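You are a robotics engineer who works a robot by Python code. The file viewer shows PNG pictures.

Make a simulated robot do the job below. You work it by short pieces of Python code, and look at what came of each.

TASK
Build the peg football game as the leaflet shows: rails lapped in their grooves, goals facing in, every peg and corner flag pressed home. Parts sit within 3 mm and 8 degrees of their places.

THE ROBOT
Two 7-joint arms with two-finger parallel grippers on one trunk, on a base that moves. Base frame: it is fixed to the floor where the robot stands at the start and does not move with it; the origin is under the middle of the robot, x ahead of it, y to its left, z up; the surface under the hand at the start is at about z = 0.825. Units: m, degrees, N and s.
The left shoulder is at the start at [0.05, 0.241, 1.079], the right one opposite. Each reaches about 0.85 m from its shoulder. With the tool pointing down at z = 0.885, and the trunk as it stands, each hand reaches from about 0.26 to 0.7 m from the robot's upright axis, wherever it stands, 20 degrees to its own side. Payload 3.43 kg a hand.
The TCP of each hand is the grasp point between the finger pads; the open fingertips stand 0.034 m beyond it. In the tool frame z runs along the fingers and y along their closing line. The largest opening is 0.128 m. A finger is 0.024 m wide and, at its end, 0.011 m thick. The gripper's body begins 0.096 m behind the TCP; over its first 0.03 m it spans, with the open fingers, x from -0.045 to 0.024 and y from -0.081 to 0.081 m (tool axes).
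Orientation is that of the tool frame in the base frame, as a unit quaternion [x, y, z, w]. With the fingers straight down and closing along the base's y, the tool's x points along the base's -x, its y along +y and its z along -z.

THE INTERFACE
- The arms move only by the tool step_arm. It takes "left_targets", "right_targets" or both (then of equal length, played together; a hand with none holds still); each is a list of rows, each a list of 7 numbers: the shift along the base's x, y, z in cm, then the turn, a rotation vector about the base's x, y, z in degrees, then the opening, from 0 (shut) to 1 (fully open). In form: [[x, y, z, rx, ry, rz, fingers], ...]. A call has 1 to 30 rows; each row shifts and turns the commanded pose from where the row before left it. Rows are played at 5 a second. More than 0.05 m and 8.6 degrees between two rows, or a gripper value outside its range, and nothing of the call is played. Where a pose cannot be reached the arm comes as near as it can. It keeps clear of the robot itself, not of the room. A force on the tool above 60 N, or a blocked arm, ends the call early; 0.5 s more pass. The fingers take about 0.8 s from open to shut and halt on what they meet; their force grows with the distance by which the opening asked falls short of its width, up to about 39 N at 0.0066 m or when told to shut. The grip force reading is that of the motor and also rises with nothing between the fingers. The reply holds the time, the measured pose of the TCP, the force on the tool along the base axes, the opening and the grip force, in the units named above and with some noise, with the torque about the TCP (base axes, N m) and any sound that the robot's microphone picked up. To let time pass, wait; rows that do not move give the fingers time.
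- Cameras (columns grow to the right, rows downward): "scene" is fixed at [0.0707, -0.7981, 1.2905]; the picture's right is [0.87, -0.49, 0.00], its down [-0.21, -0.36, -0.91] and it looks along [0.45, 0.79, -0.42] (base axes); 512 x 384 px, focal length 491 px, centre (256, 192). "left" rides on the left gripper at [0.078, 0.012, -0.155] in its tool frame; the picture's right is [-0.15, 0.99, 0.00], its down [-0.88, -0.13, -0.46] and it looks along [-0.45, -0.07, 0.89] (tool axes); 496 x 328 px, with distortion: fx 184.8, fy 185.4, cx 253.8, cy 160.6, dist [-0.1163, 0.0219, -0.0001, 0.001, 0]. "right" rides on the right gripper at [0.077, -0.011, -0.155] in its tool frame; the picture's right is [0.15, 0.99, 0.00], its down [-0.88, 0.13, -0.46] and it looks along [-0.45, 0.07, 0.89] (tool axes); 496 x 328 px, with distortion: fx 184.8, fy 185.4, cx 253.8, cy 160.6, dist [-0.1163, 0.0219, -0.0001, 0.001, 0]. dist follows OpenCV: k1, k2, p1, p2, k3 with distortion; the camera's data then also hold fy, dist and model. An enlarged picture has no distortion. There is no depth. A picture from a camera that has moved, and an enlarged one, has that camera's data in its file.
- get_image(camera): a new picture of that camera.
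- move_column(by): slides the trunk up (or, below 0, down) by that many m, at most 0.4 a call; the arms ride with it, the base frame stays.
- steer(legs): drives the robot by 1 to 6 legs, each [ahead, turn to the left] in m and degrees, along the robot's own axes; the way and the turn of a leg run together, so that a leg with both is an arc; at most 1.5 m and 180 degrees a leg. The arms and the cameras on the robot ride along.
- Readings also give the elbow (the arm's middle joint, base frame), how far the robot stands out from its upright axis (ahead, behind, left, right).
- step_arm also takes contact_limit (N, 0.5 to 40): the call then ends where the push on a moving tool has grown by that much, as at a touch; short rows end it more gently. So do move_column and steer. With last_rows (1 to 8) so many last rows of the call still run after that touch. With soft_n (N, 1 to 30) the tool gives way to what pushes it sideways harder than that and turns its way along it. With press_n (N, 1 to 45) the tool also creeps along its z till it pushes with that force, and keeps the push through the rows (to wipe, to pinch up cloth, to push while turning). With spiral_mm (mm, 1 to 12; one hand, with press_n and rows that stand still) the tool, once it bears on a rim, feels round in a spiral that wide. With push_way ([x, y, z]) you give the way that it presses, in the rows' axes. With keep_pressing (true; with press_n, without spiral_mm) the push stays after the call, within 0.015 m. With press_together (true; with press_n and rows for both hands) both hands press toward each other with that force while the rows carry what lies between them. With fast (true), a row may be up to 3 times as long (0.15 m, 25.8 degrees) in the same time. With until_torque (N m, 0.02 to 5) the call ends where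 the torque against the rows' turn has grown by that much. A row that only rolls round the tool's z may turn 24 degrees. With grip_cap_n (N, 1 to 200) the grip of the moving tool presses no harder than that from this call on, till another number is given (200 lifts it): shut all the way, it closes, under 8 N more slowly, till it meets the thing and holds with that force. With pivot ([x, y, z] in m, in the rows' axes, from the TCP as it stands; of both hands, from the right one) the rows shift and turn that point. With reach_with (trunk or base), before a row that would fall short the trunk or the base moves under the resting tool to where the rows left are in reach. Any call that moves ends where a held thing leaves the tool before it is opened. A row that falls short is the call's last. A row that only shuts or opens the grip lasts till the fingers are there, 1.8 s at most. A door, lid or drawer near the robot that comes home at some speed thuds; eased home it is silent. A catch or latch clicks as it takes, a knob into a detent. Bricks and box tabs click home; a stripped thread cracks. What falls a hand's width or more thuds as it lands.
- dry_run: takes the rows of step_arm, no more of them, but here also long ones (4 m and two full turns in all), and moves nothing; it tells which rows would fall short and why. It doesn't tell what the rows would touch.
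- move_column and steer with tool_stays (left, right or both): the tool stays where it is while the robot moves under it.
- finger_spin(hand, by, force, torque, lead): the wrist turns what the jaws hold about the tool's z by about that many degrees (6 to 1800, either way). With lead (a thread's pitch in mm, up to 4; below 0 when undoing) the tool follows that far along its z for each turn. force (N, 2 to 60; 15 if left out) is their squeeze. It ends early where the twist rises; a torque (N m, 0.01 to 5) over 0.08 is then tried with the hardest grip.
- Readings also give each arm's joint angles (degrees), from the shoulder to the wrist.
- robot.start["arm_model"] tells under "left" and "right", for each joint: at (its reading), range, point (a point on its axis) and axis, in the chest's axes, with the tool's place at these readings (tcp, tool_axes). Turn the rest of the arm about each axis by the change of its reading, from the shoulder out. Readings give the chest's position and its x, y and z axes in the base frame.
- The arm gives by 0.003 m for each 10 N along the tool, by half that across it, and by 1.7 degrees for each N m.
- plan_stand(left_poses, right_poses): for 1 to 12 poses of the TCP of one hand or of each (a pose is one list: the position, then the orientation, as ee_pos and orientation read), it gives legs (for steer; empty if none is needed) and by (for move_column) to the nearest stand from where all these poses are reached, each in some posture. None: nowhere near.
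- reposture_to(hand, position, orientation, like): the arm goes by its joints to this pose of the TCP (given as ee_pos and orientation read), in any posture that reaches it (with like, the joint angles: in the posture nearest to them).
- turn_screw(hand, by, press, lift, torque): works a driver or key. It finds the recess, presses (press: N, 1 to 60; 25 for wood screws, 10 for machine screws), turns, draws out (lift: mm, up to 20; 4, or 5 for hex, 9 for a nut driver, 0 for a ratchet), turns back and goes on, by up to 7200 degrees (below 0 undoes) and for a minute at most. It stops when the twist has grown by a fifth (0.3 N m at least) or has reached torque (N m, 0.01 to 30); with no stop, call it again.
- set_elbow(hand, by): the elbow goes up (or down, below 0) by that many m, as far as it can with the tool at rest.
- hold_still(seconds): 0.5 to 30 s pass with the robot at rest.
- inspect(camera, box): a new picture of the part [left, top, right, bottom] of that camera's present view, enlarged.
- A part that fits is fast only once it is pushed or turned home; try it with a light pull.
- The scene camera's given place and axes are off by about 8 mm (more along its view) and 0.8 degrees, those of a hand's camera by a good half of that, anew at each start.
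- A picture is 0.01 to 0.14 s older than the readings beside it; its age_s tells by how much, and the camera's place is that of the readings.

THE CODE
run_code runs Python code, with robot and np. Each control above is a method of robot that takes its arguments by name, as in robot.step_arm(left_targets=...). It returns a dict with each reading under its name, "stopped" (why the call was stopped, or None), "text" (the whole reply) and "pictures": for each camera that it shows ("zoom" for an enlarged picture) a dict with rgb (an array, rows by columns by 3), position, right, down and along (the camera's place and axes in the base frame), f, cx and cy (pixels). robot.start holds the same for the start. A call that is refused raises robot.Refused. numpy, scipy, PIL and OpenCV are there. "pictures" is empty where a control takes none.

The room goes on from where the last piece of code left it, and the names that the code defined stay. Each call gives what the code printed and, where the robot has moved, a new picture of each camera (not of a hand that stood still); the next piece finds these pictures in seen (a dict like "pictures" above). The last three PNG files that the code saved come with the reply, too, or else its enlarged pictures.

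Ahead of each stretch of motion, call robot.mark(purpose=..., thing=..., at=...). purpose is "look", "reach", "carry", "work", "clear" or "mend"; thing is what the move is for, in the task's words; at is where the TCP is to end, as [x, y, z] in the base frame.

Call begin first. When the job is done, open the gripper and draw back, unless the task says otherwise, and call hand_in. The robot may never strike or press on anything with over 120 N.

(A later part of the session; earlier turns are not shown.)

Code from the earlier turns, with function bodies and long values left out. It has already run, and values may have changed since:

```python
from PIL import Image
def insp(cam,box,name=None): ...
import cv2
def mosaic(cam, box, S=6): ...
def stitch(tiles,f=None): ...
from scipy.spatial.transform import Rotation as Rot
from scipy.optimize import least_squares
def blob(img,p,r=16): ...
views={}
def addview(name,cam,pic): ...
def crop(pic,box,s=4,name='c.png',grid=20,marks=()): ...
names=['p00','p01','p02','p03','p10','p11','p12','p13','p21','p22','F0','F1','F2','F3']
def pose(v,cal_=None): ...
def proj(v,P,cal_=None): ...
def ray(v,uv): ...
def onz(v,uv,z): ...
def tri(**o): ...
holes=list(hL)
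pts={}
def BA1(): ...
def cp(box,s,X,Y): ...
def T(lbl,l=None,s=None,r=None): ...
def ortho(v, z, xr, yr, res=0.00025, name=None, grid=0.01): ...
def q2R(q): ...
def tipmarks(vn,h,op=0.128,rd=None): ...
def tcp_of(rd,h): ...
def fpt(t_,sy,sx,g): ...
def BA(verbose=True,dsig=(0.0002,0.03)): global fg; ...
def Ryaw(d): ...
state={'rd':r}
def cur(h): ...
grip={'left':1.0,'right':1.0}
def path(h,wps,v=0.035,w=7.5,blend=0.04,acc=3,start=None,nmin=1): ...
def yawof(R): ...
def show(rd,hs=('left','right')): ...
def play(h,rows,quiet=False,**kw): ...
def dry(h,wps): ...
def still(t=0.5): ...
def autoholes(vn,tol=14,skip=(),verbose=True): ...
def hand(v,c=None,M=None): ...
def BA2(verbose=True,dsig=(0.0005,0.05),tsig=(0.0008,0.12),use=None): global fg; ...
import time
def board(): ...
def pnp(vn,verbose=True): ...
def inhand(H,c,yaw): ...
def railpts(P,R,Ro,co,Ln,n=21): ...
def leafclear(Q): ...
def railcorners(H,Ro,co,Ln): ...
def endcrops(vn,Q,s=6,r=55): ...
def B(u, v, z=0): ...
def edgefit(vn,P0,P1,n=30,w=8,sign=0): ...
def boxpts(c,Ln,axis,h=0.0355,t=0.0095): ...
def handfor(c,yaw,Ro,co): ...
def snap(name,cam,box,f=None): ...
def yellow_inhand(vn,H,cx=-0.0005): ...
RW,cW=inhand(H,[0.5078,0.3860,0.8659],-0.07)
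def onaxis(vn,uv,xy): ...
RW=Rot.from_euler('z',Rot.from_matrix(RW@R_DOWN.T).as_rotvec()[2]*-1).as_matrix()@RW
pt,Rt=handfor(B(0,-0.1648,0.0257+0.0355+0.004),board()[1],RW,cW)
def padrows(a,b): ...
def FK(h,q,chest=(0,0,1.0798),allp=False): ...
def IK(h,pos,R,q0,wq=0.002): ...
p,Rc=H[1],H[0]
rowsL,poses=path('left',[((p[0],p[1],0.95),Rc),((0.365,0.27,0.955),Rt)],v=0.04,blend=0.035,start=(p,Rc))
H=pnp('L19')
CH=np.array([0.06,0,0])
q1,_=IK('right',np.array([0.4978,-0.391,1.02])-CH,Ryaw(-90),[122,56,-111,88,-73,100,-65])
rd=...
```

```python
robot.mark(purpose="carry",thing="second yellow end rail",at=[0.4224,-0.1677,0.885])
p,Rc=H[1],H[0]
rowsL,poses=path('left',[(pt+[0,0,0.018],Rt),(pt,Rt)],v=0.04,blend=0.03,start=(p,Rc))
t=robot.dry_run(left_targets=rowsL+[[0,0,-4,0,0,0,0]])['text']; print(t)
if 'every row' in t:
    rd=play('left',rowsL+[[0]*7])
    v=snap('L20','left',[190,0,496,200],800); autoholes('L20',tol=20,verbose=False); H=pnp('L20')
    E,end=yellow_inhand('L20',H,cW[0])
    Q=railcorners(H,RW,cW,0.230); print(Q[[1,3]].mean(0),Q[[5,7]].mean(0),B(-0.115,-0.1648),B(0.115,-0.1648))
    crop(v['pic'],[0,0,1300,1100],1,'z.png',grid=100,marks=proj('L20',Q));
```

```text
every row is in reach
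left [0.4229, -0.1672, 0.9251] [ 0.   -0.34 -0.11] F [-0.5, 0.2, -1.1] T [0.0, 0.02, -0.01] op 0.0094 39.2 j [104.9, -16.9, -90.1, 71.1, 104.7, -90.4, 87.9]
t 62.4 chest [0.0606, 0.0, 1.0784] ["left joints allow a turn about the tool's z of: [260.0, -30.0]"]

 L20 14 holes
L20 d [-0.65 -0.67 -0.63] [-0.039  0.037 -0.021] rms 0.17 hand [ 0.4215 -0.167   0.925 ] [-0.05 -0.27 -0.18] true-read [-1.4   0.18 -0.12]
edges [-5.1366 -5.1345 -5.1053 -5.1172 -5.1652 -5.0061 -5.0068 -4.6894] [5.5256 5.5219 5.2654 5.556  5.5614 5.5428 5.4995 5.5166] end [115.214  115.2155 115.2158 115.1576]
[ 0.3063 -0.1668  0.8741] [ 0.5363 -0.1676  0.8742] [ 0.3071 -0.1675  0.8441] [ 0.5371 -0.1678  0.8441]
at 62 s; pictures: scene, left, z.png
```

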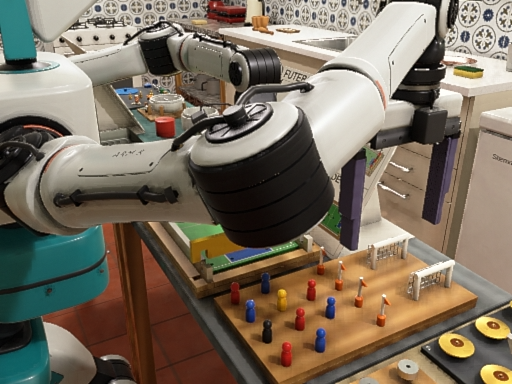

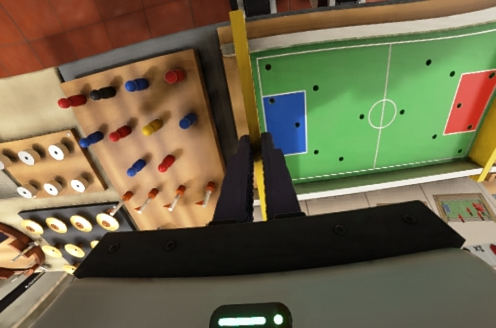

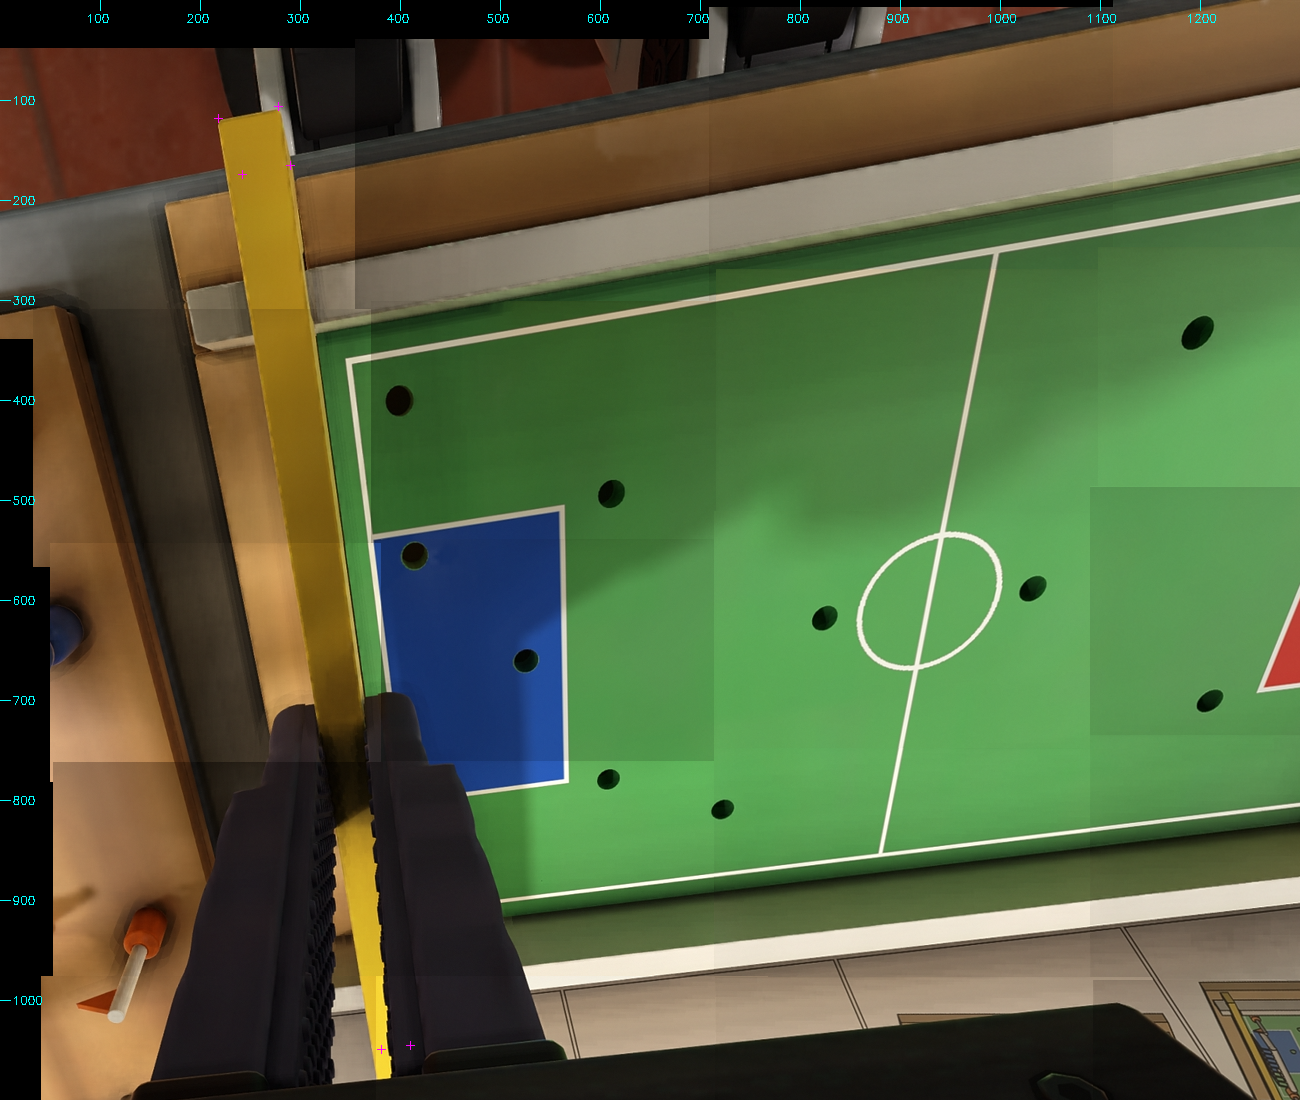

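```python
rows=[[0.07,-0.05,-0.3,0,0,0,0]]+[[0,0,-0.45,0,0,0,0]]*5+[[0,0,-0.3,0,0,0,0]]*4+[[0,0,-0.2,0,0,0,0]]*2
rd=play('left',rows,contact_limit=7)
v=snap('L21','left',[190,0,496,200],800); autoholes('L21',tol=20,verbose=False); H=pnp('L21')
Q=railcorners(H,RW,cW,0.230); print(Q[[1,3]].mean(0),Q[[5,7]].mean(0))
s3=snap('S21','scene',[185,225,325,300])
crop(s3['pic'],[0,0,860,480],2,'z.png',marks=proj('S21',boxpts((0,-0.1648,0.0257),0.23,'x')),grid=50);
```

```text
left [0.4221, -0.168, 0.8845] [ 0.34 -0.34 -0.  ] F [0.4, -0.1, 1.5] T [0.02, 0.13, 0.0] op 0.0094 38.8 j [100.8, -17.4, -93.4, 72.0, 101.5, -87.3, 88.7]
t 65.1 chest [0.0605, 0.0, 1.0785] ["left joints allow a turn about the tool's z of: [260.0, -50.0]"]

 L21 11 holes
L21 d [ 0.14  0.02 -0.08] [-0.016  0.031  0.041] rms 0.15 hand [ 0.4225 -0.1678  0.8844] [ 0.33 -0.34 -0.07] true-read [ 0.41  0.24 -0.14]
[ 0.3074 -0.1674  0.8334] [ 0.5374 -0.1677  0.8337]
at 65 s; pictures: scene, left, z.png
```

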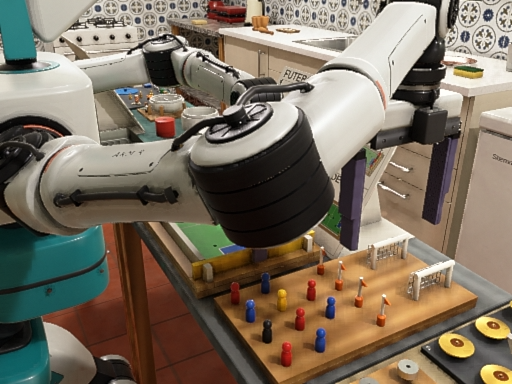

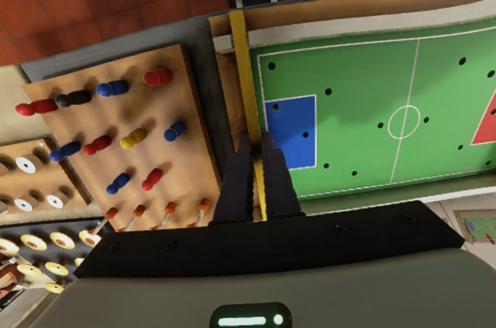

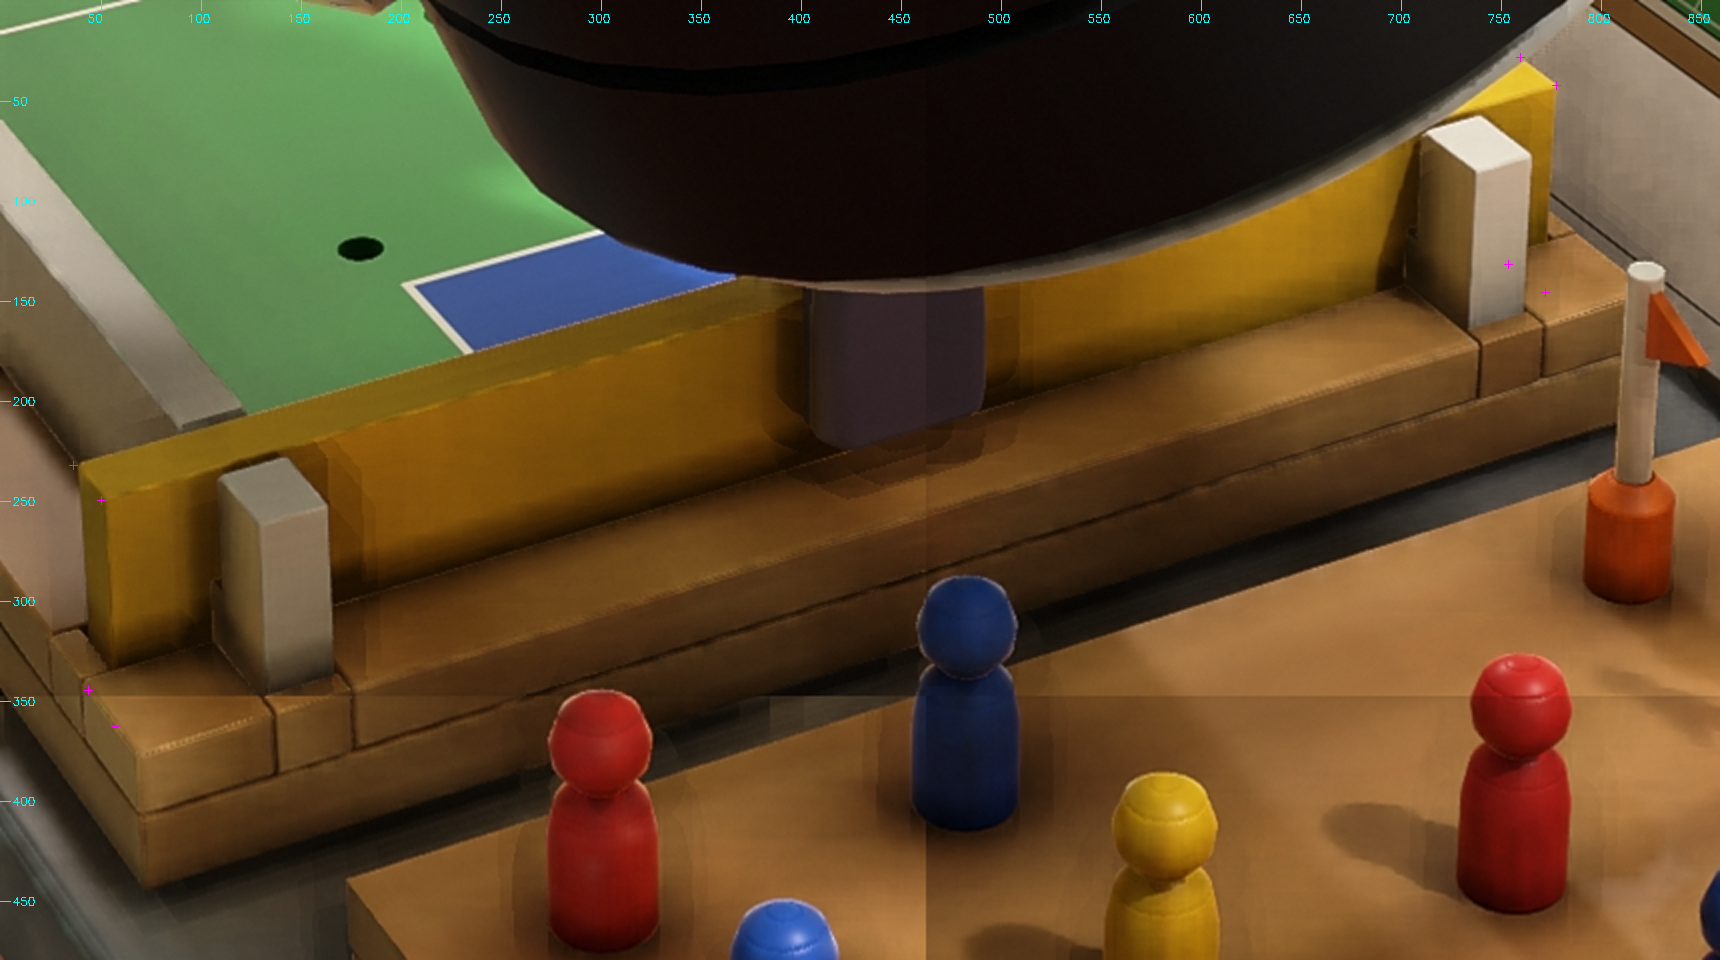

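```python
def holemarks(vn): return [proj(vn,pts[k]) for k in names]
v=snap('R22','right',[135,0,380,140],1000)
crop(v['pic'],[0,0,1500,950],1,'z.png',grid=100,marks=holemarks('R22'));
```

```text
at 65 s; pictures: z.png
```

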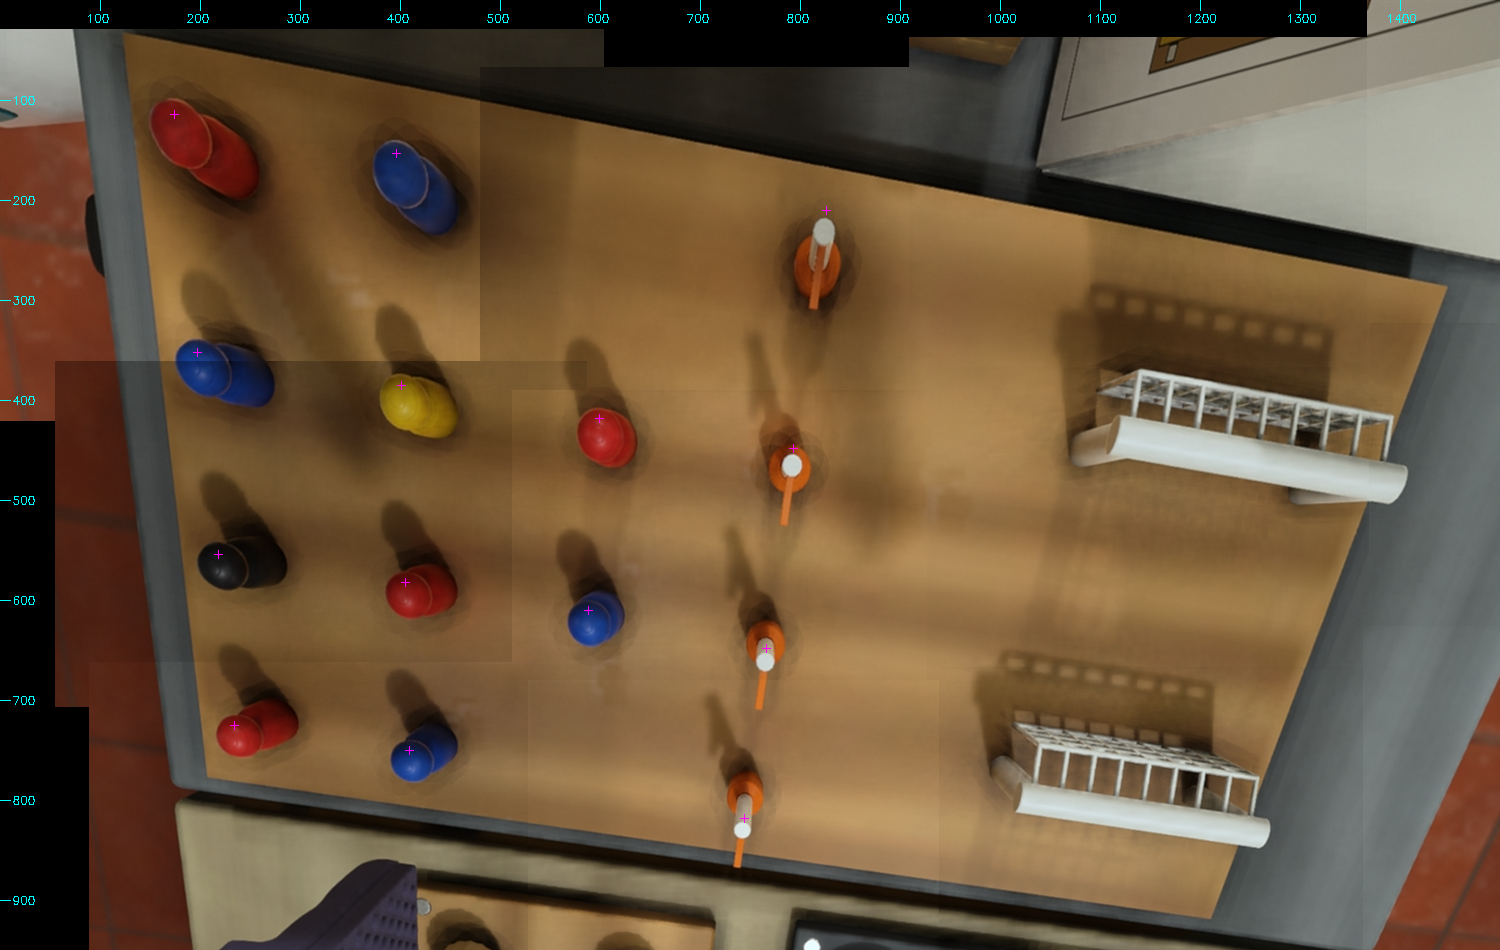

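```python
from scipy.ndimage import gaussian_filter1d
PEG=np.array([(0,6.6),(1,7.2),(13.5,7.2),(16,6.9),(19,5.9),(21,3.5),(22.3,4.4),(24.5,5.9),(27.2,6.55),(30,5.9),(32.4,4.0),(33.8,1.6)])*1e-3
FLAG=np.array([(0,5.6),(.6,6.0),(14,6.0),(17.5,2.6),(49,2.5)])*1e-3
def outline(vn,prof,P,R=np.eye(3),step=2.0):
    th=np.linspace(0,2*np.pi,48,endpoint=False)
    rings=[proj(vn,P+(np.c_[r_*np.cos(th),r_*np.sin(th),np.full(48,z_)])@R.T) for z_,r_ in prof]
    allp=np.vstack(rings); o=allp.min(0)-5; S=4; sz=((allp.max(0)+5-o)*S).astype(int)
    m=np.zeros((sz[1],sz[0]),np.uint8)
    for a,b in zip(rings[:-1],rings[1:]):
        cv2.fillConvexPoly(m,cv2.convexHull(np.round((np.vstack([a,b])-o)*S*16).astype(np.int32)),1,shift=4)
    c=max(cv2.findContours(m,cv2.RETR_EXTERNAL,cv2.CHAIN_APPROX_NONE)[0],key=len)[:,0].astype(float)
    c=gaussian_filter1d(c,5,axis=0,mode='wrap'); t=np.roll(c,-3,0)-np.roll(c,3,0); t/=np.linalg.norm(t,axis=1)[:,None]+1e-9
    n=np.c_[-t[:,1],t[:,0]]; k=int(step*S)
    return c[::k]/S+o,n[::k]
def feat(rgb,lum=0.08):
    f=rgb.astype(np.float32)+6; s=f.sum(-1,keepdims=True); return np.concatenate([f/s,lum*np.log(s)],-1)
def edges(vn,c,n,w,lum=0.08):
    im=views[vn]['pic']['rgb']; ds=np.arange(-w-2,w+2.01,.5)
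    q=(c[:,None]+ds[None,:,None]*n[:,None]).astype(np.float32)
    F=feat(cv2.remap(im,q[...,0],q[...,1],cv2.INTER_LINEAR),lum)
    g=np.linalg.norm(gaussian_filter1d(F,2.0,axis=1,order=1,mode='nearest'),axis=2)[:,4:-4]; ds=ds[4:-4]
    return g,ds
def silfit(vn,prof,P,R=np.eye(3),w=10,keep=None,lum=0.08):
    """2D shift (px) of the predicted outline that best meets the picture's edges"""
    c,n=outline(vn,prof,np.array(P),R)
    if keep is not None: k=keep(c); c,n=c[k],n[k]
    sh=np.zeros(2)
    g,ds=edges(vn,c,n,w*1.5+2,lum); g=g/(np.percentile(g.max(1),60)+1e-9); g=np.minimum(g,1.2)
    S=np.array([(a,b) for a in np.arange(-w,w+.1,1) for b in np.arange(-w,w+.1,1)])
    idx=np.clip(np.round((S@n.T-ds[0])/.5).astype(int),0,len(ds)-1); sh=S[np.argmax(g[np.arange(len(c))[None],idx].sum(1))].astype(float)
    for it in range(2):
        g,ds=edges(vn,c+sh,n,3,lum); i=g.argmax(1); ok=(i>0)&(i<len(ds)-1)&(g.max(1)>.35*np.median(g.max(1)))
        ii=np.clip(i,1,len(ds)-2); ar=np.arange(len(c)); a,b,d_=g[ar,ii-1],g[ar,ii],g[ar,ii+1]; off=ds[ii]+.25*(a-d_)/(a-2*b+d_-1e-12)
        s=least_squares(lambda x:(n[ok]@x[:2]+x[2]-off[ok]).tolist()+[x[2]*1.0],np.zeros(3),loss='soft_l1',f_scale=.5); sh=sh+s.x[:2]
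    return sh,s.x[2],np.median(np.abs(s.fun)),ok.mean(),c+sh
def draw(vn,cs,box,s=3,name='z.png'):
    im=crop(views[vn]['pic'],box,s,None,grid=0); x0,y0=max(0,int(box[0])),max(0,int(box[1]))
    for c in cs:
        for q in c[::2]: cv2.circle(im,(int((q[0]-x0+.5)*s),int((q[1]-y0+.5)*s)),1,(0,255,255),-1)
    if name: Image.fromarray(im).save(name)
    return im
HZ=np.array([0,0,0.0272]); FZ=np.array([0,0,0.049])
def fitparts(vn,ks,w=6,verbose=True):
    cs=[]; im=views[vn]['pic']['rgb']
    for k in ks:
        prof,zz=(PEG,HZ) if k[0]=='p' else (FLAG,FZ)
        uv=proj(vn,pts[k]); ub=proj(vn,pts[k]-zz)
        if min(uv.min(),ub.min())<25 or max(uv[0],ub[0])>im.shape[1]-25 or max(uv[1],ub[1])>im.shape[0]-25: continue
        sh,gr,md,ok,c=silfit(vn,prof,pts[k]-zz,w=w); cs.append(c)
        if verbose: print(k,np.round(sh,1),round(gr,1),round(md,2),round(ok,2),end=' | ')
        if md<0.9: views[vn]['obs'][k]=uv+sh
    print(); return cs
cs=fitparts('S0',names); draw('S0',cs,[680,700,1680,1470],2,'c1.png')
v=views['R22']; v['d']=np.array([0,0.004,0,0,0,0]); cs=fitparts('R22',names,w=10); draw('R22',cs,[100,60,900,900],2);
```

```text
p00 [-0.  -0.5] -1.4 0.27 0.93 | p01 [ 0.4 -0.6] -1.6 0.41 0.93 | p02 [-0.7 -1.1] -1.2 0.69 0.73 | p03 [1.3 1.2] -1.6 0.33 0.98 | p10 [ 0.5 -0.8] -1.5 0.44 0.87 | p11 [0.3 1.6] -1.6 0.31 0.98 | p12 [1.  0.2] -1.7 0.24 1.0 | p13 [1.5 0.8] -1.7 0.35 0.95 | p21 [0.5 0.7] -1.6 0.24 1.0 | p22 [ 0.6 -0.4] -1.7 0.26 0.95 | F0 [ 0. -1.] 0.0 0.39 0.94 | F1 [ 0.5 -0.3] -0.2 0.39 0.83 | F2 [0.8 0.3] -0.4 0.3 0.82 | F3 [ 0.5 -0.1] -0.4 0.24 0.88 | 
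p00 [ 3.3 -1. ] -1.1 0.82 0.69 | p01 [ 3.7 -2.2] -1.3 0.53 0.84 | p02 [ 3.  -4.8] -1.4 0.55 0.69 | p03 [ 3.6 -2.2] -1.5 0.18 0.97 | p10 [ 2.4 -0.9] -0.7 0.35 0.97 | p11 [ 2.  -0.1] -0.4 0.61 0.87 | p12 [ 2.  -2.7] -0.9 0.53 0.77 | p13 [ 2.5 -1.1] -1.8 0.19 1.0 | p21 [2. 0.] -1.7 0.27 0.9 | p22 [ 1.8 -2.4] -1.3 0.31 0.96 | F0 [ 0.9 -0.3] 0.7 0.33 0.94 | F1 [ 1.2 -1. ] 0.4 0.31 0.95 | F2 [ 1.2 -2. ] -0.1 0.36 0.97 | F3 [ 0.1 -1. ] -0.1 0.3 0.94 |
at 65 s; pictures: c1.png, z.png
```

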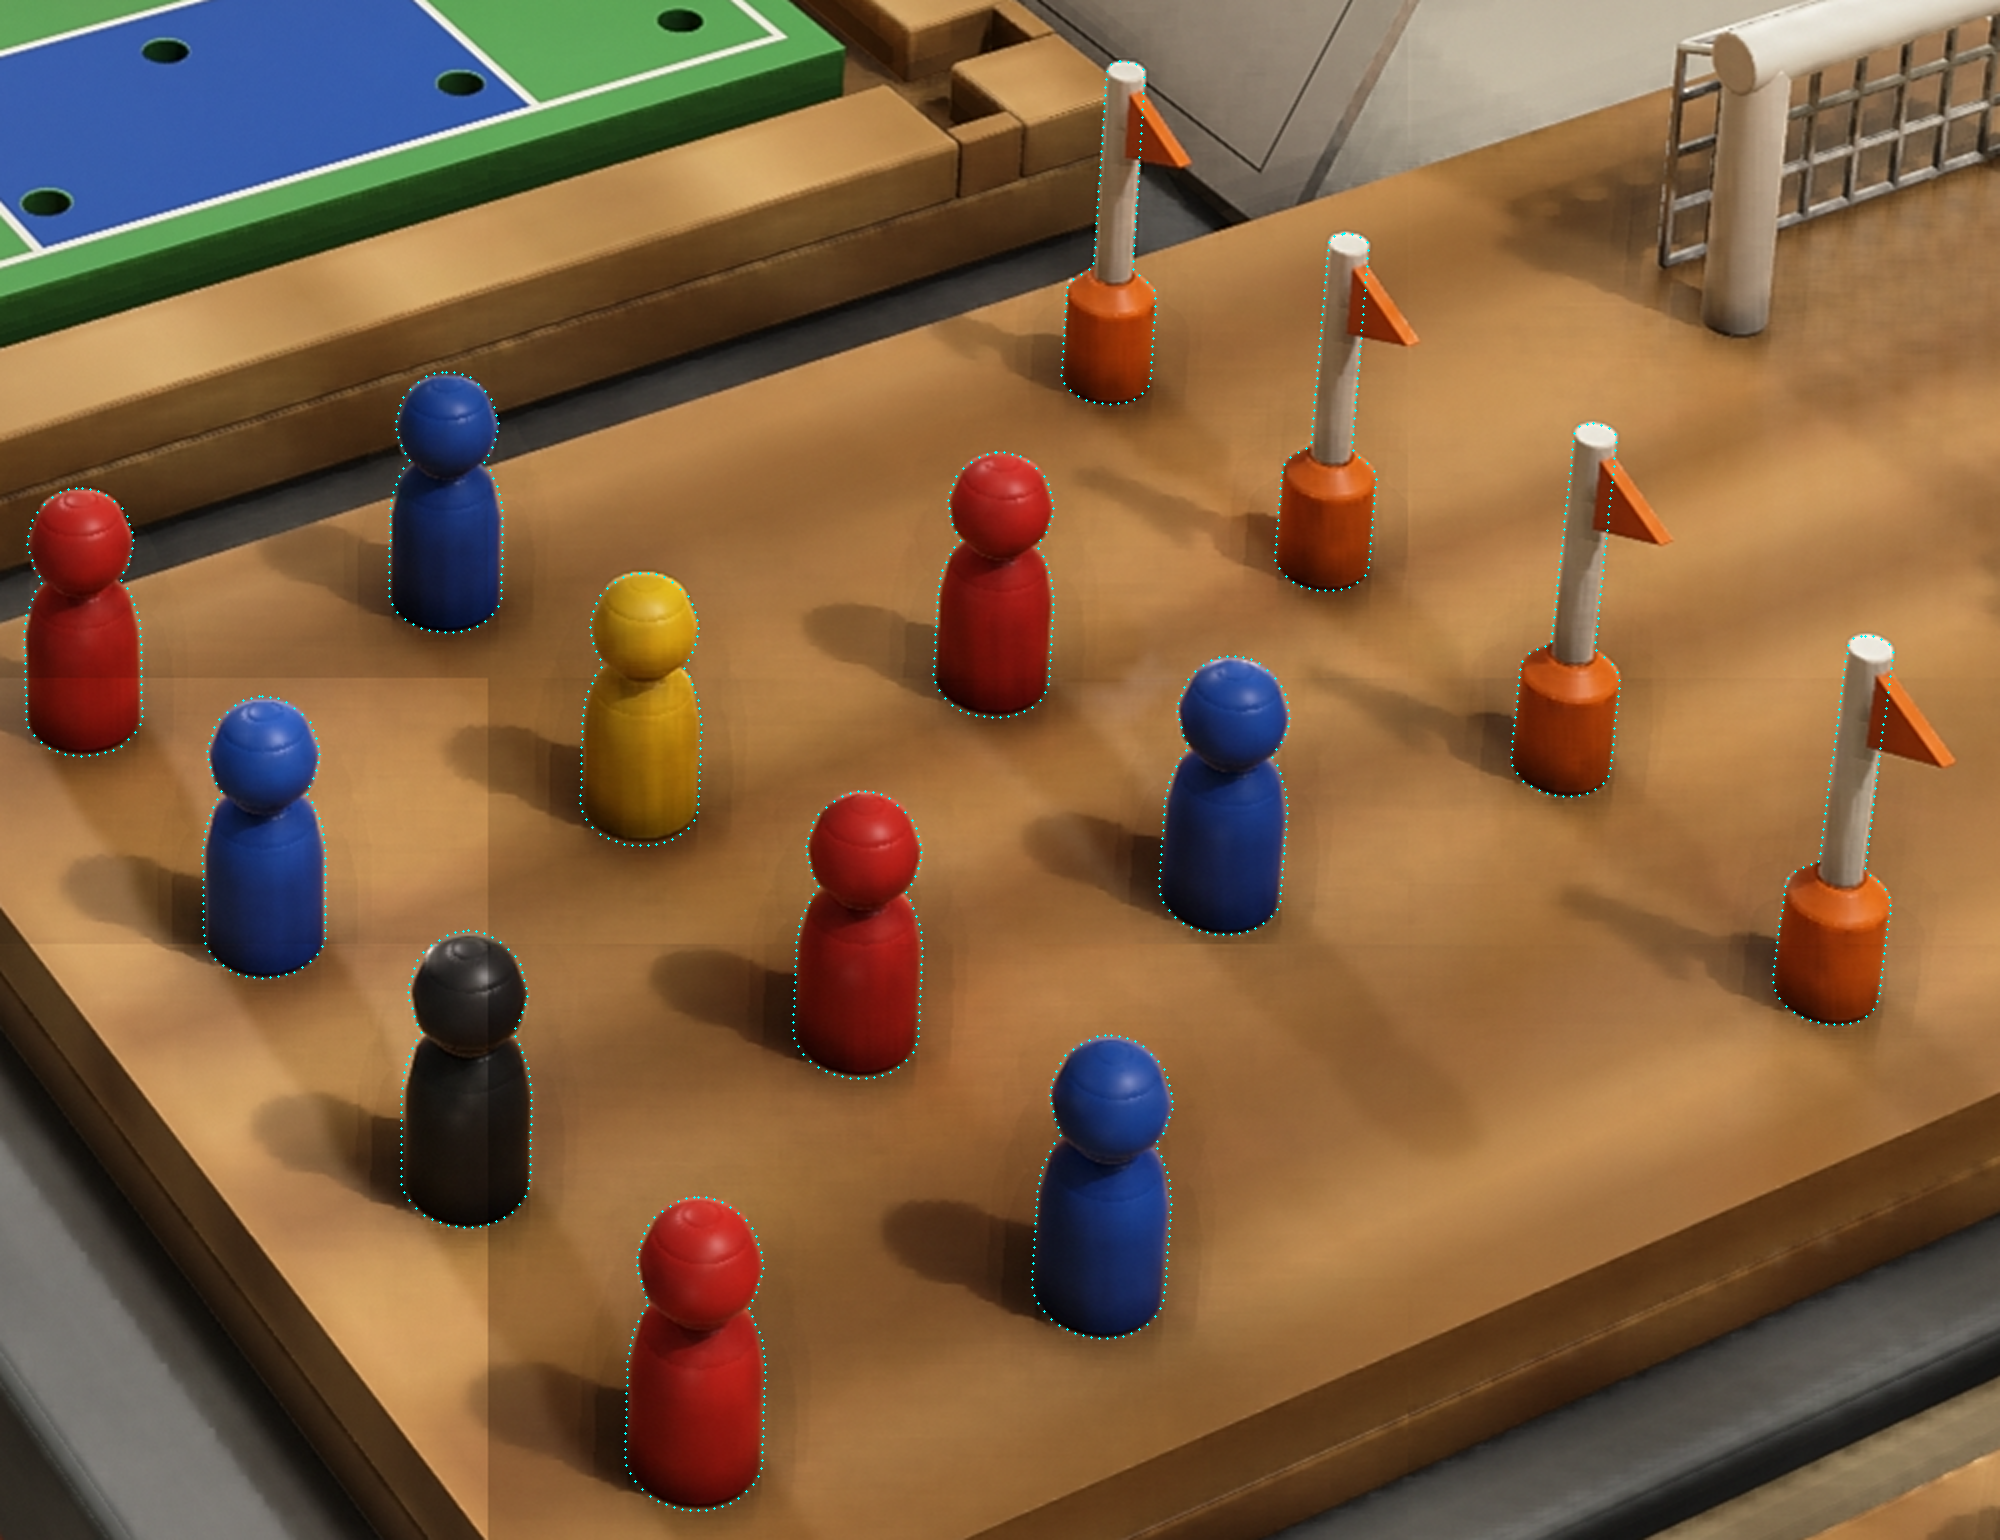

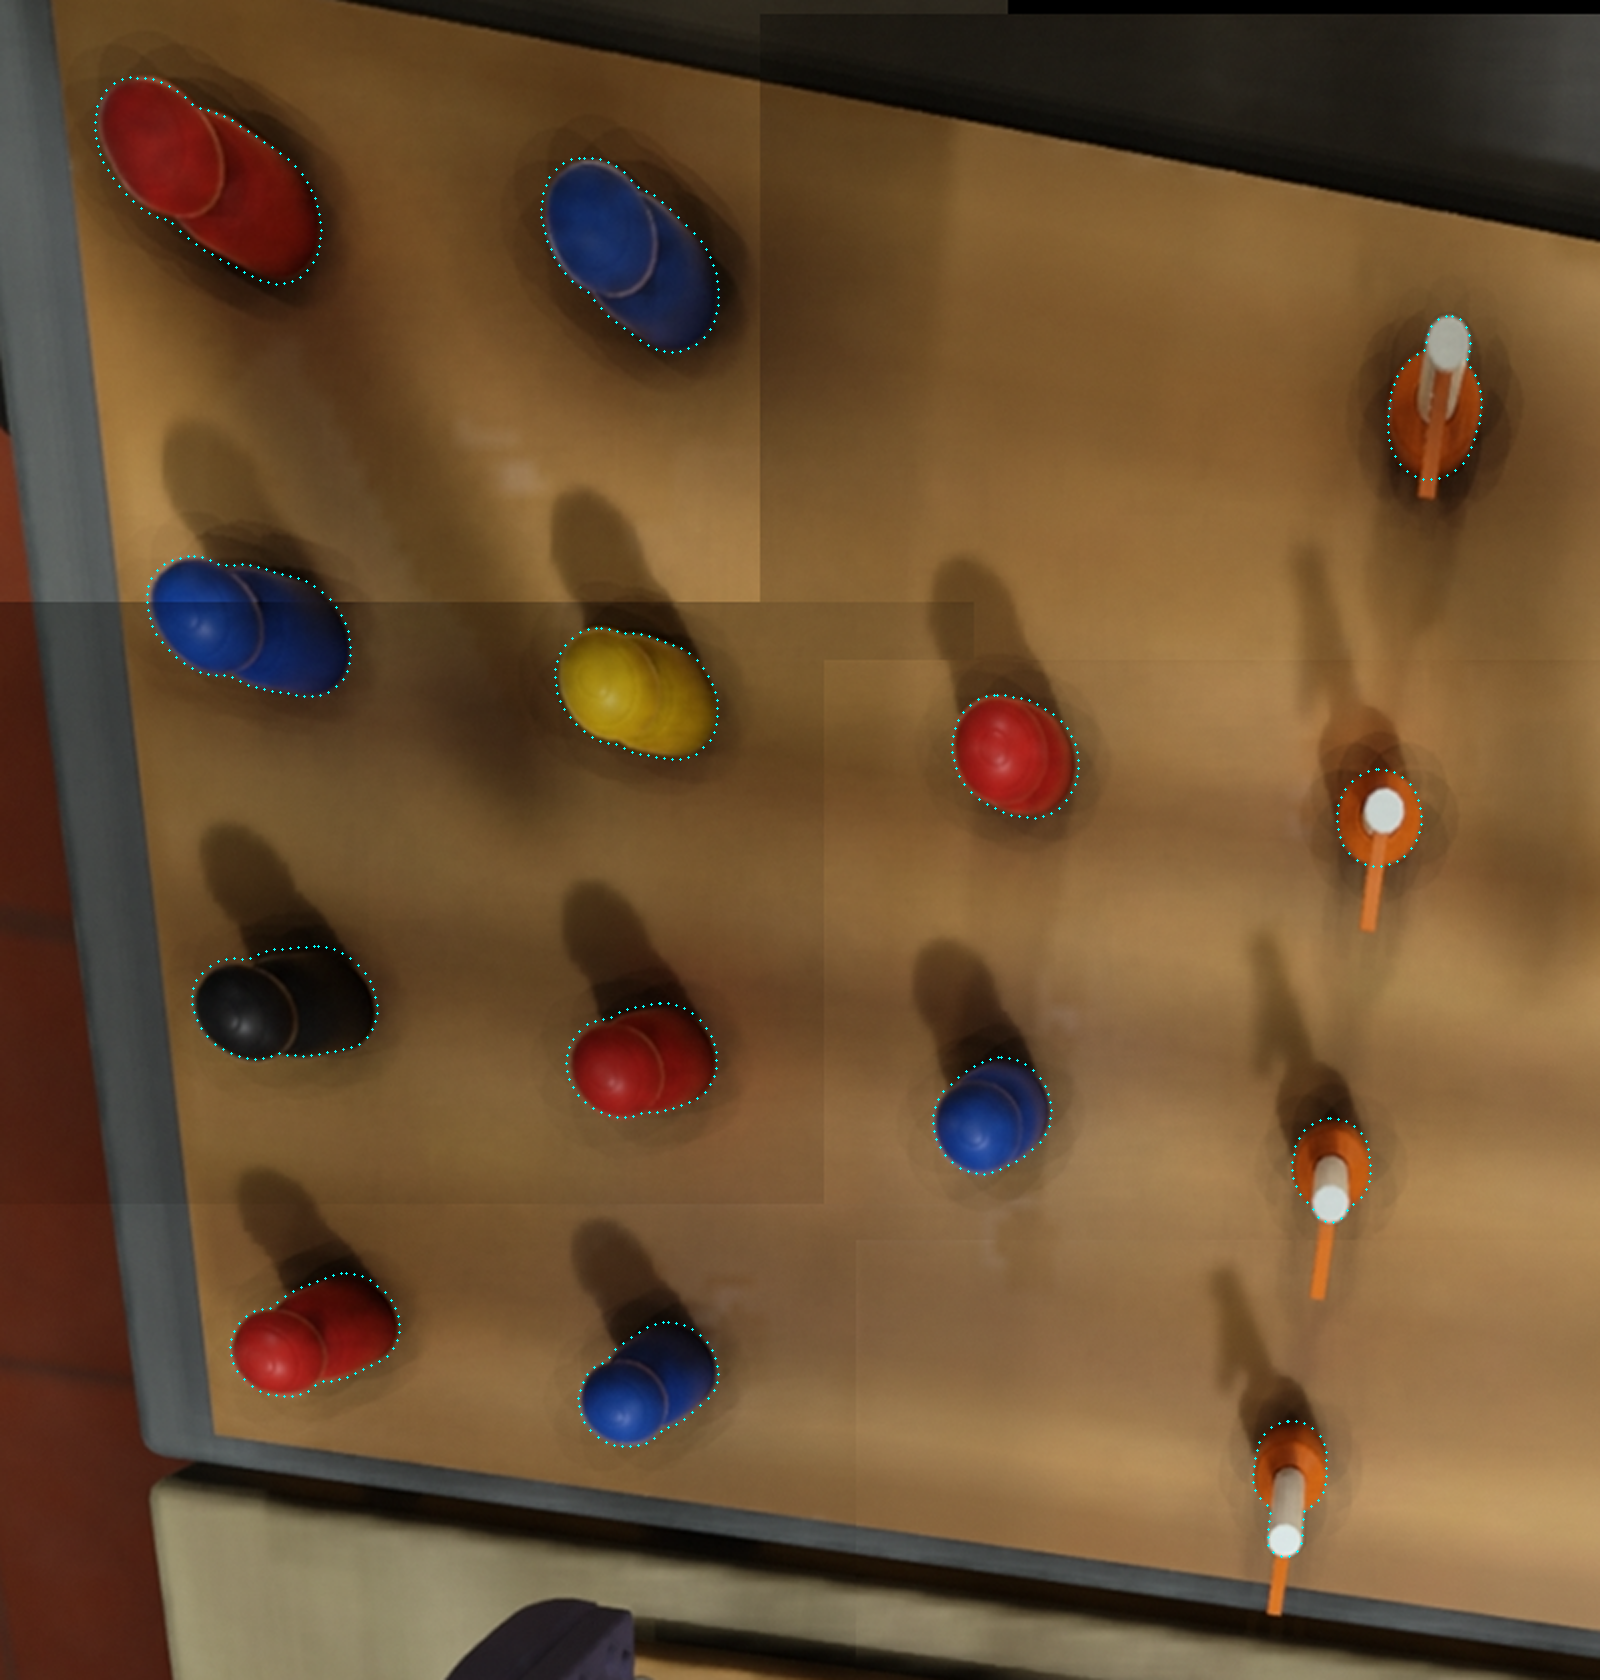

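```python
PEG=np.array([(0.2,6.3),(1.1,6.87),(13.5,6.87),(16,6.55),(19,5.5),(21,3.3),(22.5,4.1),(24.6,5.55),(27.2,6.2),(29.9,5.55),(32.2,3.7),(33.5,1.5)])*1e-3
for vn in ('S0','R0','L0','R19','R22'):
    print(vn,end=' '); fitparts(vn,names,w=5,verbose=False)
views['L20']['obs']; 
use=['L0','R0','L1','L3','L7','L15','L19','L20','R19','R22']
t0=time.time();BA2(dsig=(0.0012,0.05),tsig=(0.0007,0.08),use=use);print(time.time()-t0)
for k in names: print(k,pts[k],[np.round(proj(vn,pts[k])-views[vn]['obs'][k],1) for vn in ('S0','R0','L0','R19','R22') if k in views[vn]['obs']])
```

```text
S0 
R0 
L0 
R19 
R22 
cost 54.2 645 fg [-0.2491  0.7588  0.036 ]
scene [ 3.9961 -9.7989  9.1921] [ 0.1143 -0.7158 -0.3646] 
left [-2.2204 -0.0022  9.915 ] [-0.3271 -0.2246 -0.1556] [  73.6706    8.1661 -146.2855]
right [ 9.1828 -4.5921 -6.9193] [-0.3052  0.1748  0.2206] [  86.0725   -3.7124 -158.7495]
L0 d [0.58 0.74 0.1 ] [-0.011 -0.042  0.001] true-read [0.57 0.29 0.22] [ 0.04 -0.03  0.09] rms 0.08
R0 d [ 1.96  0.49 -0.53] [-0.015  0.004 -0.05 ] true-read [-0.06  0.27  0.62] [ 0.01 -0.   -0.  ] rms 0.11
L1 d [-0.39  0.26  0.6 ] [0.001 0.001 0.034] true-read [-0.35 -0.42 -0.55] [0.06 0.07 0.03] rms 0.07
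L3 d [ 0.28  0.25 -1.26] [-0.001  0.017  0.012] true-read [ 0.76 -0.27 -0.63] [ 0.02 -0.07  0.07] rms 0.07
L7 d [0.54 0.05 0.54] [-0.036  0.014 -0.017] true-read [-0.11 -0.33  0.02] [ 0.02 -0.09 -0.03] rms 0.07
L15 d [-0.46 -0.03  0.55] [-0.042  0.022 -0.071] true-read [-0.18 -0.62  0.55] [ 0.01 -0.11 -0.03] rms 0.1
L19 d [0.21 0.09 0.15] [ 0.039 -0.039  0.044] true-read [ 0.1   0.36 -0.67] [ 0.03  0.08 -0.05] rms 0.09
R19 d [-0.82 -0.46  0.02] [ 0.025 -0.028  0.046] true-read [0.21 0.06 0.44] [-0.01  0.02 -0.  ] rms 0.13
L20 d [-0.12 -0.39 -0.95] [-0.023  0.016 -0.003] true-read [-1.14  0.04 -0.36] [-0.02  0.05 -0.04] rms 0.11
R22 d [0.45 1.54 0.57] [0.019 0.006 0.002] true-read [-0.65 -0.29  0.33] [-0.02  0.02 -0.01] rms 0.0
fing [(-0.3, 0.2), (-0.4, -0.3), (0.9, 0.4), (1.2, -0.8), (0.0, -0.7), (0.4, 0.4), (1.0, 0.5), (1.2, 4.1), (-0.5, -0.1), (-0.6, 2.3), (-0.6, -0.3), (-0.1, -0.1), (0.6, 0.7), (0.8, -1.3), (-0.6, 0.1), (-0.2, 0.9), (-0.4, -0.1), (0.7, -0.6)]
fBn [ 0.3505 -0.1437  0.8438]
fRn [0.3507 0.138  0.8438]
fBf [ 0.4944 -0.1437  0.8438]
fRf [0.4946 0.138  0.8438]
p00 [ 0.3425 -0.2476  0.8664]
p03 [ 0.3424 -0.3912  0.8663]
F0 [ 0.4983 -0.2475  0.8887]
F3 [ 0.4983 -0.3914  0.8885]
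4.901852607727051
p00 [ 0.3425 -0.2476  0.8664] [array([0.2, 0.4]), array([0.1, 0.3]), array([-0.7,  0.4]), array([ 0.2, -0.2]), array([-0. , -0.4])]
p01 [ 0.3425 -0.2954  0.8666] [array([-0. ,  0.3]), array([-0.1,  0. ]), array([0.1, 0.3]), array([-0.2,  0.1]), array([-0.2, -0.3])]
p02 [ 0.3424 -0.3432  0.8665] [array([-0.1, -0.4]), array([-0.4,  1.1]), array([ 1.6, -0.7]), array([-0.6, -0.6]), array([-0.7,  0.7])]
p03 [ 0.3424 -0.3912  0.8663] [array([-0.4, -0.2]), array([-0.6,  0.2]), array([0. , 0.4]), array([-0.2,  0.1]), array([-0.1, -0.2])]
p10 [ 0.3945 -0.2475  0.8666] [array([-0.4,  0.2]), array([ 0.3, -0.2]), array([-0.1,  0.3]), array([-0. ,  0.1]), array([0.3, 0.1])]
p11 [ 0.3943 -0.2956  0.8664] [array([-0.1,  0. ]), array([ 0.3, -0.1]), array([-0.7,  0.4]), array([ 0.3, -0.2]), array([ 0.3, -0.1])]
p12 [ 0.3944 -0.3433  0.8664] [array([-0.2, -0.1]), array([0.1, 0.3]), array([-0.1,  0.5]), array([-0.3, -0.1]), array([-0.2, -0. ])]
p13 [ 0.3944 -0.3914  0.8666] [array([-0.2,  0.2]), array([-0.1, -0.1]), array([0.5, 0.4]), array([-0.5,  0.2]), array([-0.3, -0.1])]
p21 [ 0.4464 -0.2955  0.8664] [array([0.1, 0.1]), array([-0.2,  0.3]), array([-0.2,  0.3]), array([0.3, 0.3]), array([-0.4, -0.2])]
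p22 [ 0.4464 -0.3433  0.8666] [array([-0.4,  0.1]), array([-0.1,  0.1]), array([0.4, 0.1]), array([-0.1,  0.1]), array([0.1, 0.3])]
F0 [ 0.4983 -0.2475  0.8887] [array([-0.1,  0.1]), array([-0.2,  0.1]), array([-0.1,  0.4]), array([ 0. , -0.3]), array([ 0. , -0.1])]
F1 [ 0.4983 -0.2955  0.8886] [array([-0.1,  0. ]), array([-0., -0.]), array([-0.1,  0.2]), array([ 0.3, -0.4]), array([0.2, 0.1])]
F2 [ 0.4983 -0.3434  0.8886] [array([-0.3,  0.1]), array([0.1, 0. ]), array([0. , 0.3]), array([ 0.2, -0.1]), array([0.2, 0.3])]
F3 [ 0.4983 -0.3914  0.8885] [array([-0.1,  0.1]), array([-0.1, -0. ]), array([-0.2,  0.4]), array([ 0.1, -0.1]), array([ 0.1, -0.2])]
at 65 s; pictures: none, as the robot has not moved
```

```python
ZT=0.8394; ZB=board()[0][2]
tray={k:np.r_[pts[k][:2],ZT] for k in names}
parts={k:tray[k].copy() for k in names}          # standing parts: foot centre
empty={k:pts[k].copy() for k in holes}            # open holes
def locate(vn,skip=(),verbose=True):
    """true hand pose from the open holes and the standing parts that this view shows"""
    v=views[vn]; im=v['pic']['rgb']; t_=v['tcp']; obs=[]
    def solve(obs):
        def res(x):
            v['d']=x; H=hand(v)
            r=[x/np.r_[[.0013]*3,[np.radians(.06)]*3],(H[1]-t_[1])/.0008,Rot.from_matrix(H[0]@t_[0].T).as_rotvec()/np.radians(.09)]
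            if obs: r.append(((proj(v,np.array([o[1] for o in obs]))-np.array([o[2] for o in obs]))/np.array([o[3] for o in obs])[:,None]).ravel())
            return np.concatenate(r)
        s=least_squares(res,v.get('d',np.zeros(6)),x_scale=.001,loss='soft_l1',f_scale=2); v['d']=s.x; return s
    solve([])
    for it,tol in enumerate((12,4)):
        obs=[]; H=hand(v); op=t_[2]
        fing=np.zeros(im.shape[:2],np.uint8)
        for sy in(1,-1):
            c=np.array([[x,sy*(op/2+y),z] for x in(-.013,.013) for z,y in((.035,0),(.035,.012),(0,.018),(-.09,.02),(-.09,0))])
            cv2.fillConvexPoly(fing,cv2.convexHull(np.clip(proj(v,H[1]+c@H[0].T),-9e3,9e3).astype(np.int32)),1)
        c=np.array([[x,y,-.096] for x in(-.045,.026) for y in(-.09,.09)]); cv2.fillConvexPoly(fing,cv2.convexHull(np.clip(proj(v,H[1]+c@H[0].T),-9e3,9e3).astype(np.int32)),1)
        fing[im.max(2)==0]&=1
        def free(uvs,m=4):
            uvs=np.atleast_2d(uvs)
            if uvs.min()<22 or uvs[:,0].max()>im.shape[1]-22 or uvs[:,1].max()>im.shape[0]-22: return False
            return not fing[uvs[:,1].astype(int),uvs[:,0].astype(int)].any()
        th=np.linspace(0,2*np.pi,16)
        Rc_,pc_=pose(v)
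        for k,P in empty.items():
            if k in skip or (P-pc_)@Rc_[:,2]<0.05: continue
            uv=proj(v,P); ring=proj(v,P+0.0035*np.c_[np.cos(th),np.sin(th),0*th])
            if not free(uv+(ring-uv)*1.5): continue
            ext=np.abs(ring-uv).max(); el=cv2.fitEllipse(ring.astype(np.float32))[1]
            try: q,ab=blob(im,uv,int(ext*1.45+6)); q,ab=blob(im,q,int(ext*1.3+3))
            except Exception: continue
            if np.linalg.norm(q-uv)<tol+4 and abs(ab[0]/el[0]-1)<0.12 and abs(ab[1]/el[1]-1)<0.09: obs.append((k,P,q,0.3 if k in holes else 0.7))
        for k,P in parts.items():
            if k in skip or (P-pc_)@Rc_[:,2]<0.08: continue
            prof=PEG if k[0]=='p' else FLAG
            ends=proj(v,np.array([P+[a,b,z] for a in(-.007,.007) for b in(-.007,.007) for z in(0,prof[-1,0])]))
            if not free(ends): continue
            sh,gr,md,ok,c=silfit(vn,prof,P,w=tol if it==0 else 3); mid=P+[0,0,.015]
            if md<0.8 and ok>0.65: obs.append((k,mid,proj(v,mid)+sh,0.8))
        s=solve(obs)
    H=hand(v); e=np.array([proj(v,o[1])-o[2] for o in obs]).reshape(-1,2); v['feat']=obs
    if verbose: print(vn,len(obs),'marks, rms',np.round(np.sqrt(np.mean(e**2)),2) if obs else None,'hand',H[1],np.round(yawof(H[0]),2),'true-read',np.round((H[1]-t_[1])*1e3,2))
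    return H
H=locate('R22')
robot.mark(purpose="clear",thing="second yellow end rail",at=[0.45,0.37,1.0])
Rpark=Rot.from_euler('x',-20,degrees=True).as_matrix()@Ryaw(0)
grip['left']=0.22
rowsL,_=path('left',[((0.4225,-0.1678,0.95),Ryaw(0),0.22),((0.45,0.37,1.0),Rpark,0.6)],v=0.045,blend=0.04,start=(np.array([0.4225,-0.1678,0.8845]),Ryaw(0)))
rowsL=[[0,0,0.03,0,0,0,0.22],[0,0,0,0,0,0,0.22],[0,0,0,0,0,0,0.22]]+rowsL
print(robot.dry_run(left_targets=rowsL)['text'])
rd=play('left',rowsL[:7],quiet=True)
robot.mark(purpose="reach",thing="first corner flag",at=[0.4983,-0.3914,0.901])
ZF=0.0615
rowsR,_=path('right',[((0.4983,-0.3914,0.975),Ryaw(-90),0.17),(tray['F3']+[0,0,ZF],Ryaw(-90),0.17)],v=0.02,blend=0.01,start=(H[1],H[0]))
a,b=padrows(rowsL[7:],rowsR); print(len(a),len(rowsR))
rd=robot.step_arm(left_targets=a,right_targets=b); state['rd']=rd; grip.update(left=a[-1][6],right=b[-1][6]); show(rd)
v=snap('R23','right',[70,0,420,170],800); H=locate('R23'); print('flag in hand',H[0].T@(tray['F3']-H[1]))
```

```text
R22 14 marks, rms 0.37 hand [ 0.4976 -0.3901  1.0202] [ -0.02  -0.18 -89.84] true-read [-0.68 -0.34  0.57]
every row is in reach
12 10
left [0.451, 0.3694, 1.0006] [-19.92  -0.32   0.17] F [0.7, -0.5, -0.5] T [0.03, -0.02, -0.03] op 0.0763 0.1 j [96.1, 78.0, -70.7, 99.7, 114.8, -105.5, 30.0]
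right [0.4986, -0.3928, 0.9007] [  0.24   0.24 -90.49] F [-0.2, 0.2, 0.6] T [-0.03, 0.02, 0.03] op 0.022 0.0 j [114.8, 69.5, -110.2, 100.7, -81.0, 91.2, -59.8]
t 70.5 chest [0.0605, 0.0, 1.0785] ["left joints allow a turn about the tool's z of: [200.0, -140.0]", "right joints allow a turn about the tool's z of: [230.0, -110.0]"]
R23 10 marks, rms 0.51 hand [ 0.4982 -0.3916  0.9007] [  0.2    0.29 -90.3 ] true-read [-0.41  1.22 -0.02]
flag in hand [-0.0001 -0.0001  0.0613]
at 70 s; pictures: scene, right, left, z.png
```

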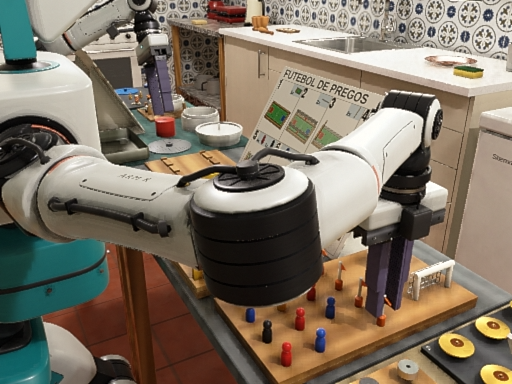

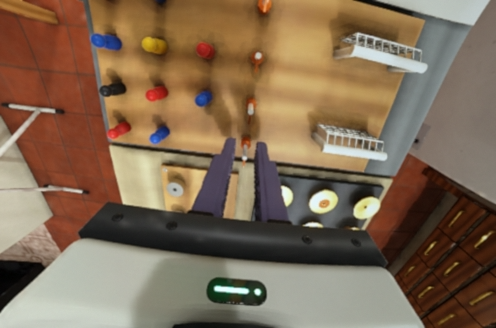

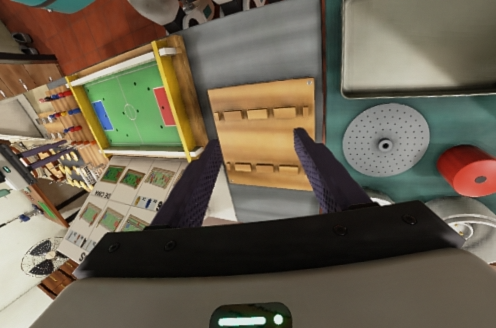

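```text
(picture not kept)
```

```python
rd=play('right',[[0,0,0,0,0,0,0.0]]); 
v=snap('R24','right',[70,0,420,170],800); Hg=locate('R24',skip=('F3',)); cg=Hg[0].T@(tray['F3']-Hg[1]); print('flag in hand',cg)
parts.pop('F3'); empty['hF3']=tray['F3']
robot.mark(purpose="carry",thing="first corner flag",at=[0.4944,-0.1437,0.905])
rd=play('right',[[0,0,0.4,0,0,0,0],[0,0,0.6,0,0,0,0],[0,0,1.0,0,0,0,0]],contact_limit=15)
s=snap('S25','scene',[345,280,420,335]); v=snap('R25','right',[70,0,420,170],800); H=locate('R25')
P=H[1]+H[0]@cg
c,_=outline('S25',FLAG,P); a=draw('S25',[c],[c[:,0].min()-50,c[:,1].min()+50,c[:,0].max()+60,c[:,1].max()+110],5,None)
c,_=outline('R25',FLAG,P); b=draw('R25',[c],[c[:,0].min()-50,c[:,1].min()-40,c[:,0].max()+50,c[:,1].max()+60],5,None)
Image.fromarray(a).save('z.png');Image.fromarray(b).save('c1.png')
```

```text
right [0.4986, -0.3929, 0.9007] [  0.24   0.24 -90.49] F [-0.21, 0.16, -0.07] T [0.01, -0.03, -0.02] op 0.0035 39.3 j [114.8, 69.5, -110.2, 100.7, -81.0, 91.2, -59.9]
t 71.2 chest [0.0605, 0.0, 1.0785] ["right joints allow a turn about the tool's z of: [230.0, -110.0]"]
R24 9 marks, rms 0.5 hand [ 0.4982 -0.3916  0.9007] [  0.21   0.29 -90.3 ] true-read [-0.4   1.3  -0.04]
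flag in hand [-0.0001 -0.0002  0.0613]
right [0.4985, -0.3928, 0.9214] [  0.24   0.24 -90.49] F [0.6, -0.2, -0.3] T [0.0, 0.02, 0.0] op 0.0035 39.3 j [116.4, 69.0, -108.6, 99.7, -79.7, 94.2, -60.1]
t 72.5 chest [0.0605, 0.0, 1.0785] ["right joints allow a turn about the tool's z of: [230.0, -110.0]"]
R25 10 marks, rms 0.52 hand [ 0.4984 -0.3921  0.9214] [  0.18   0.34 -90.35] true-read [-0.13  0.69  0.04]
at 72 s; pictures: scene, right, z.png, c1.png
```

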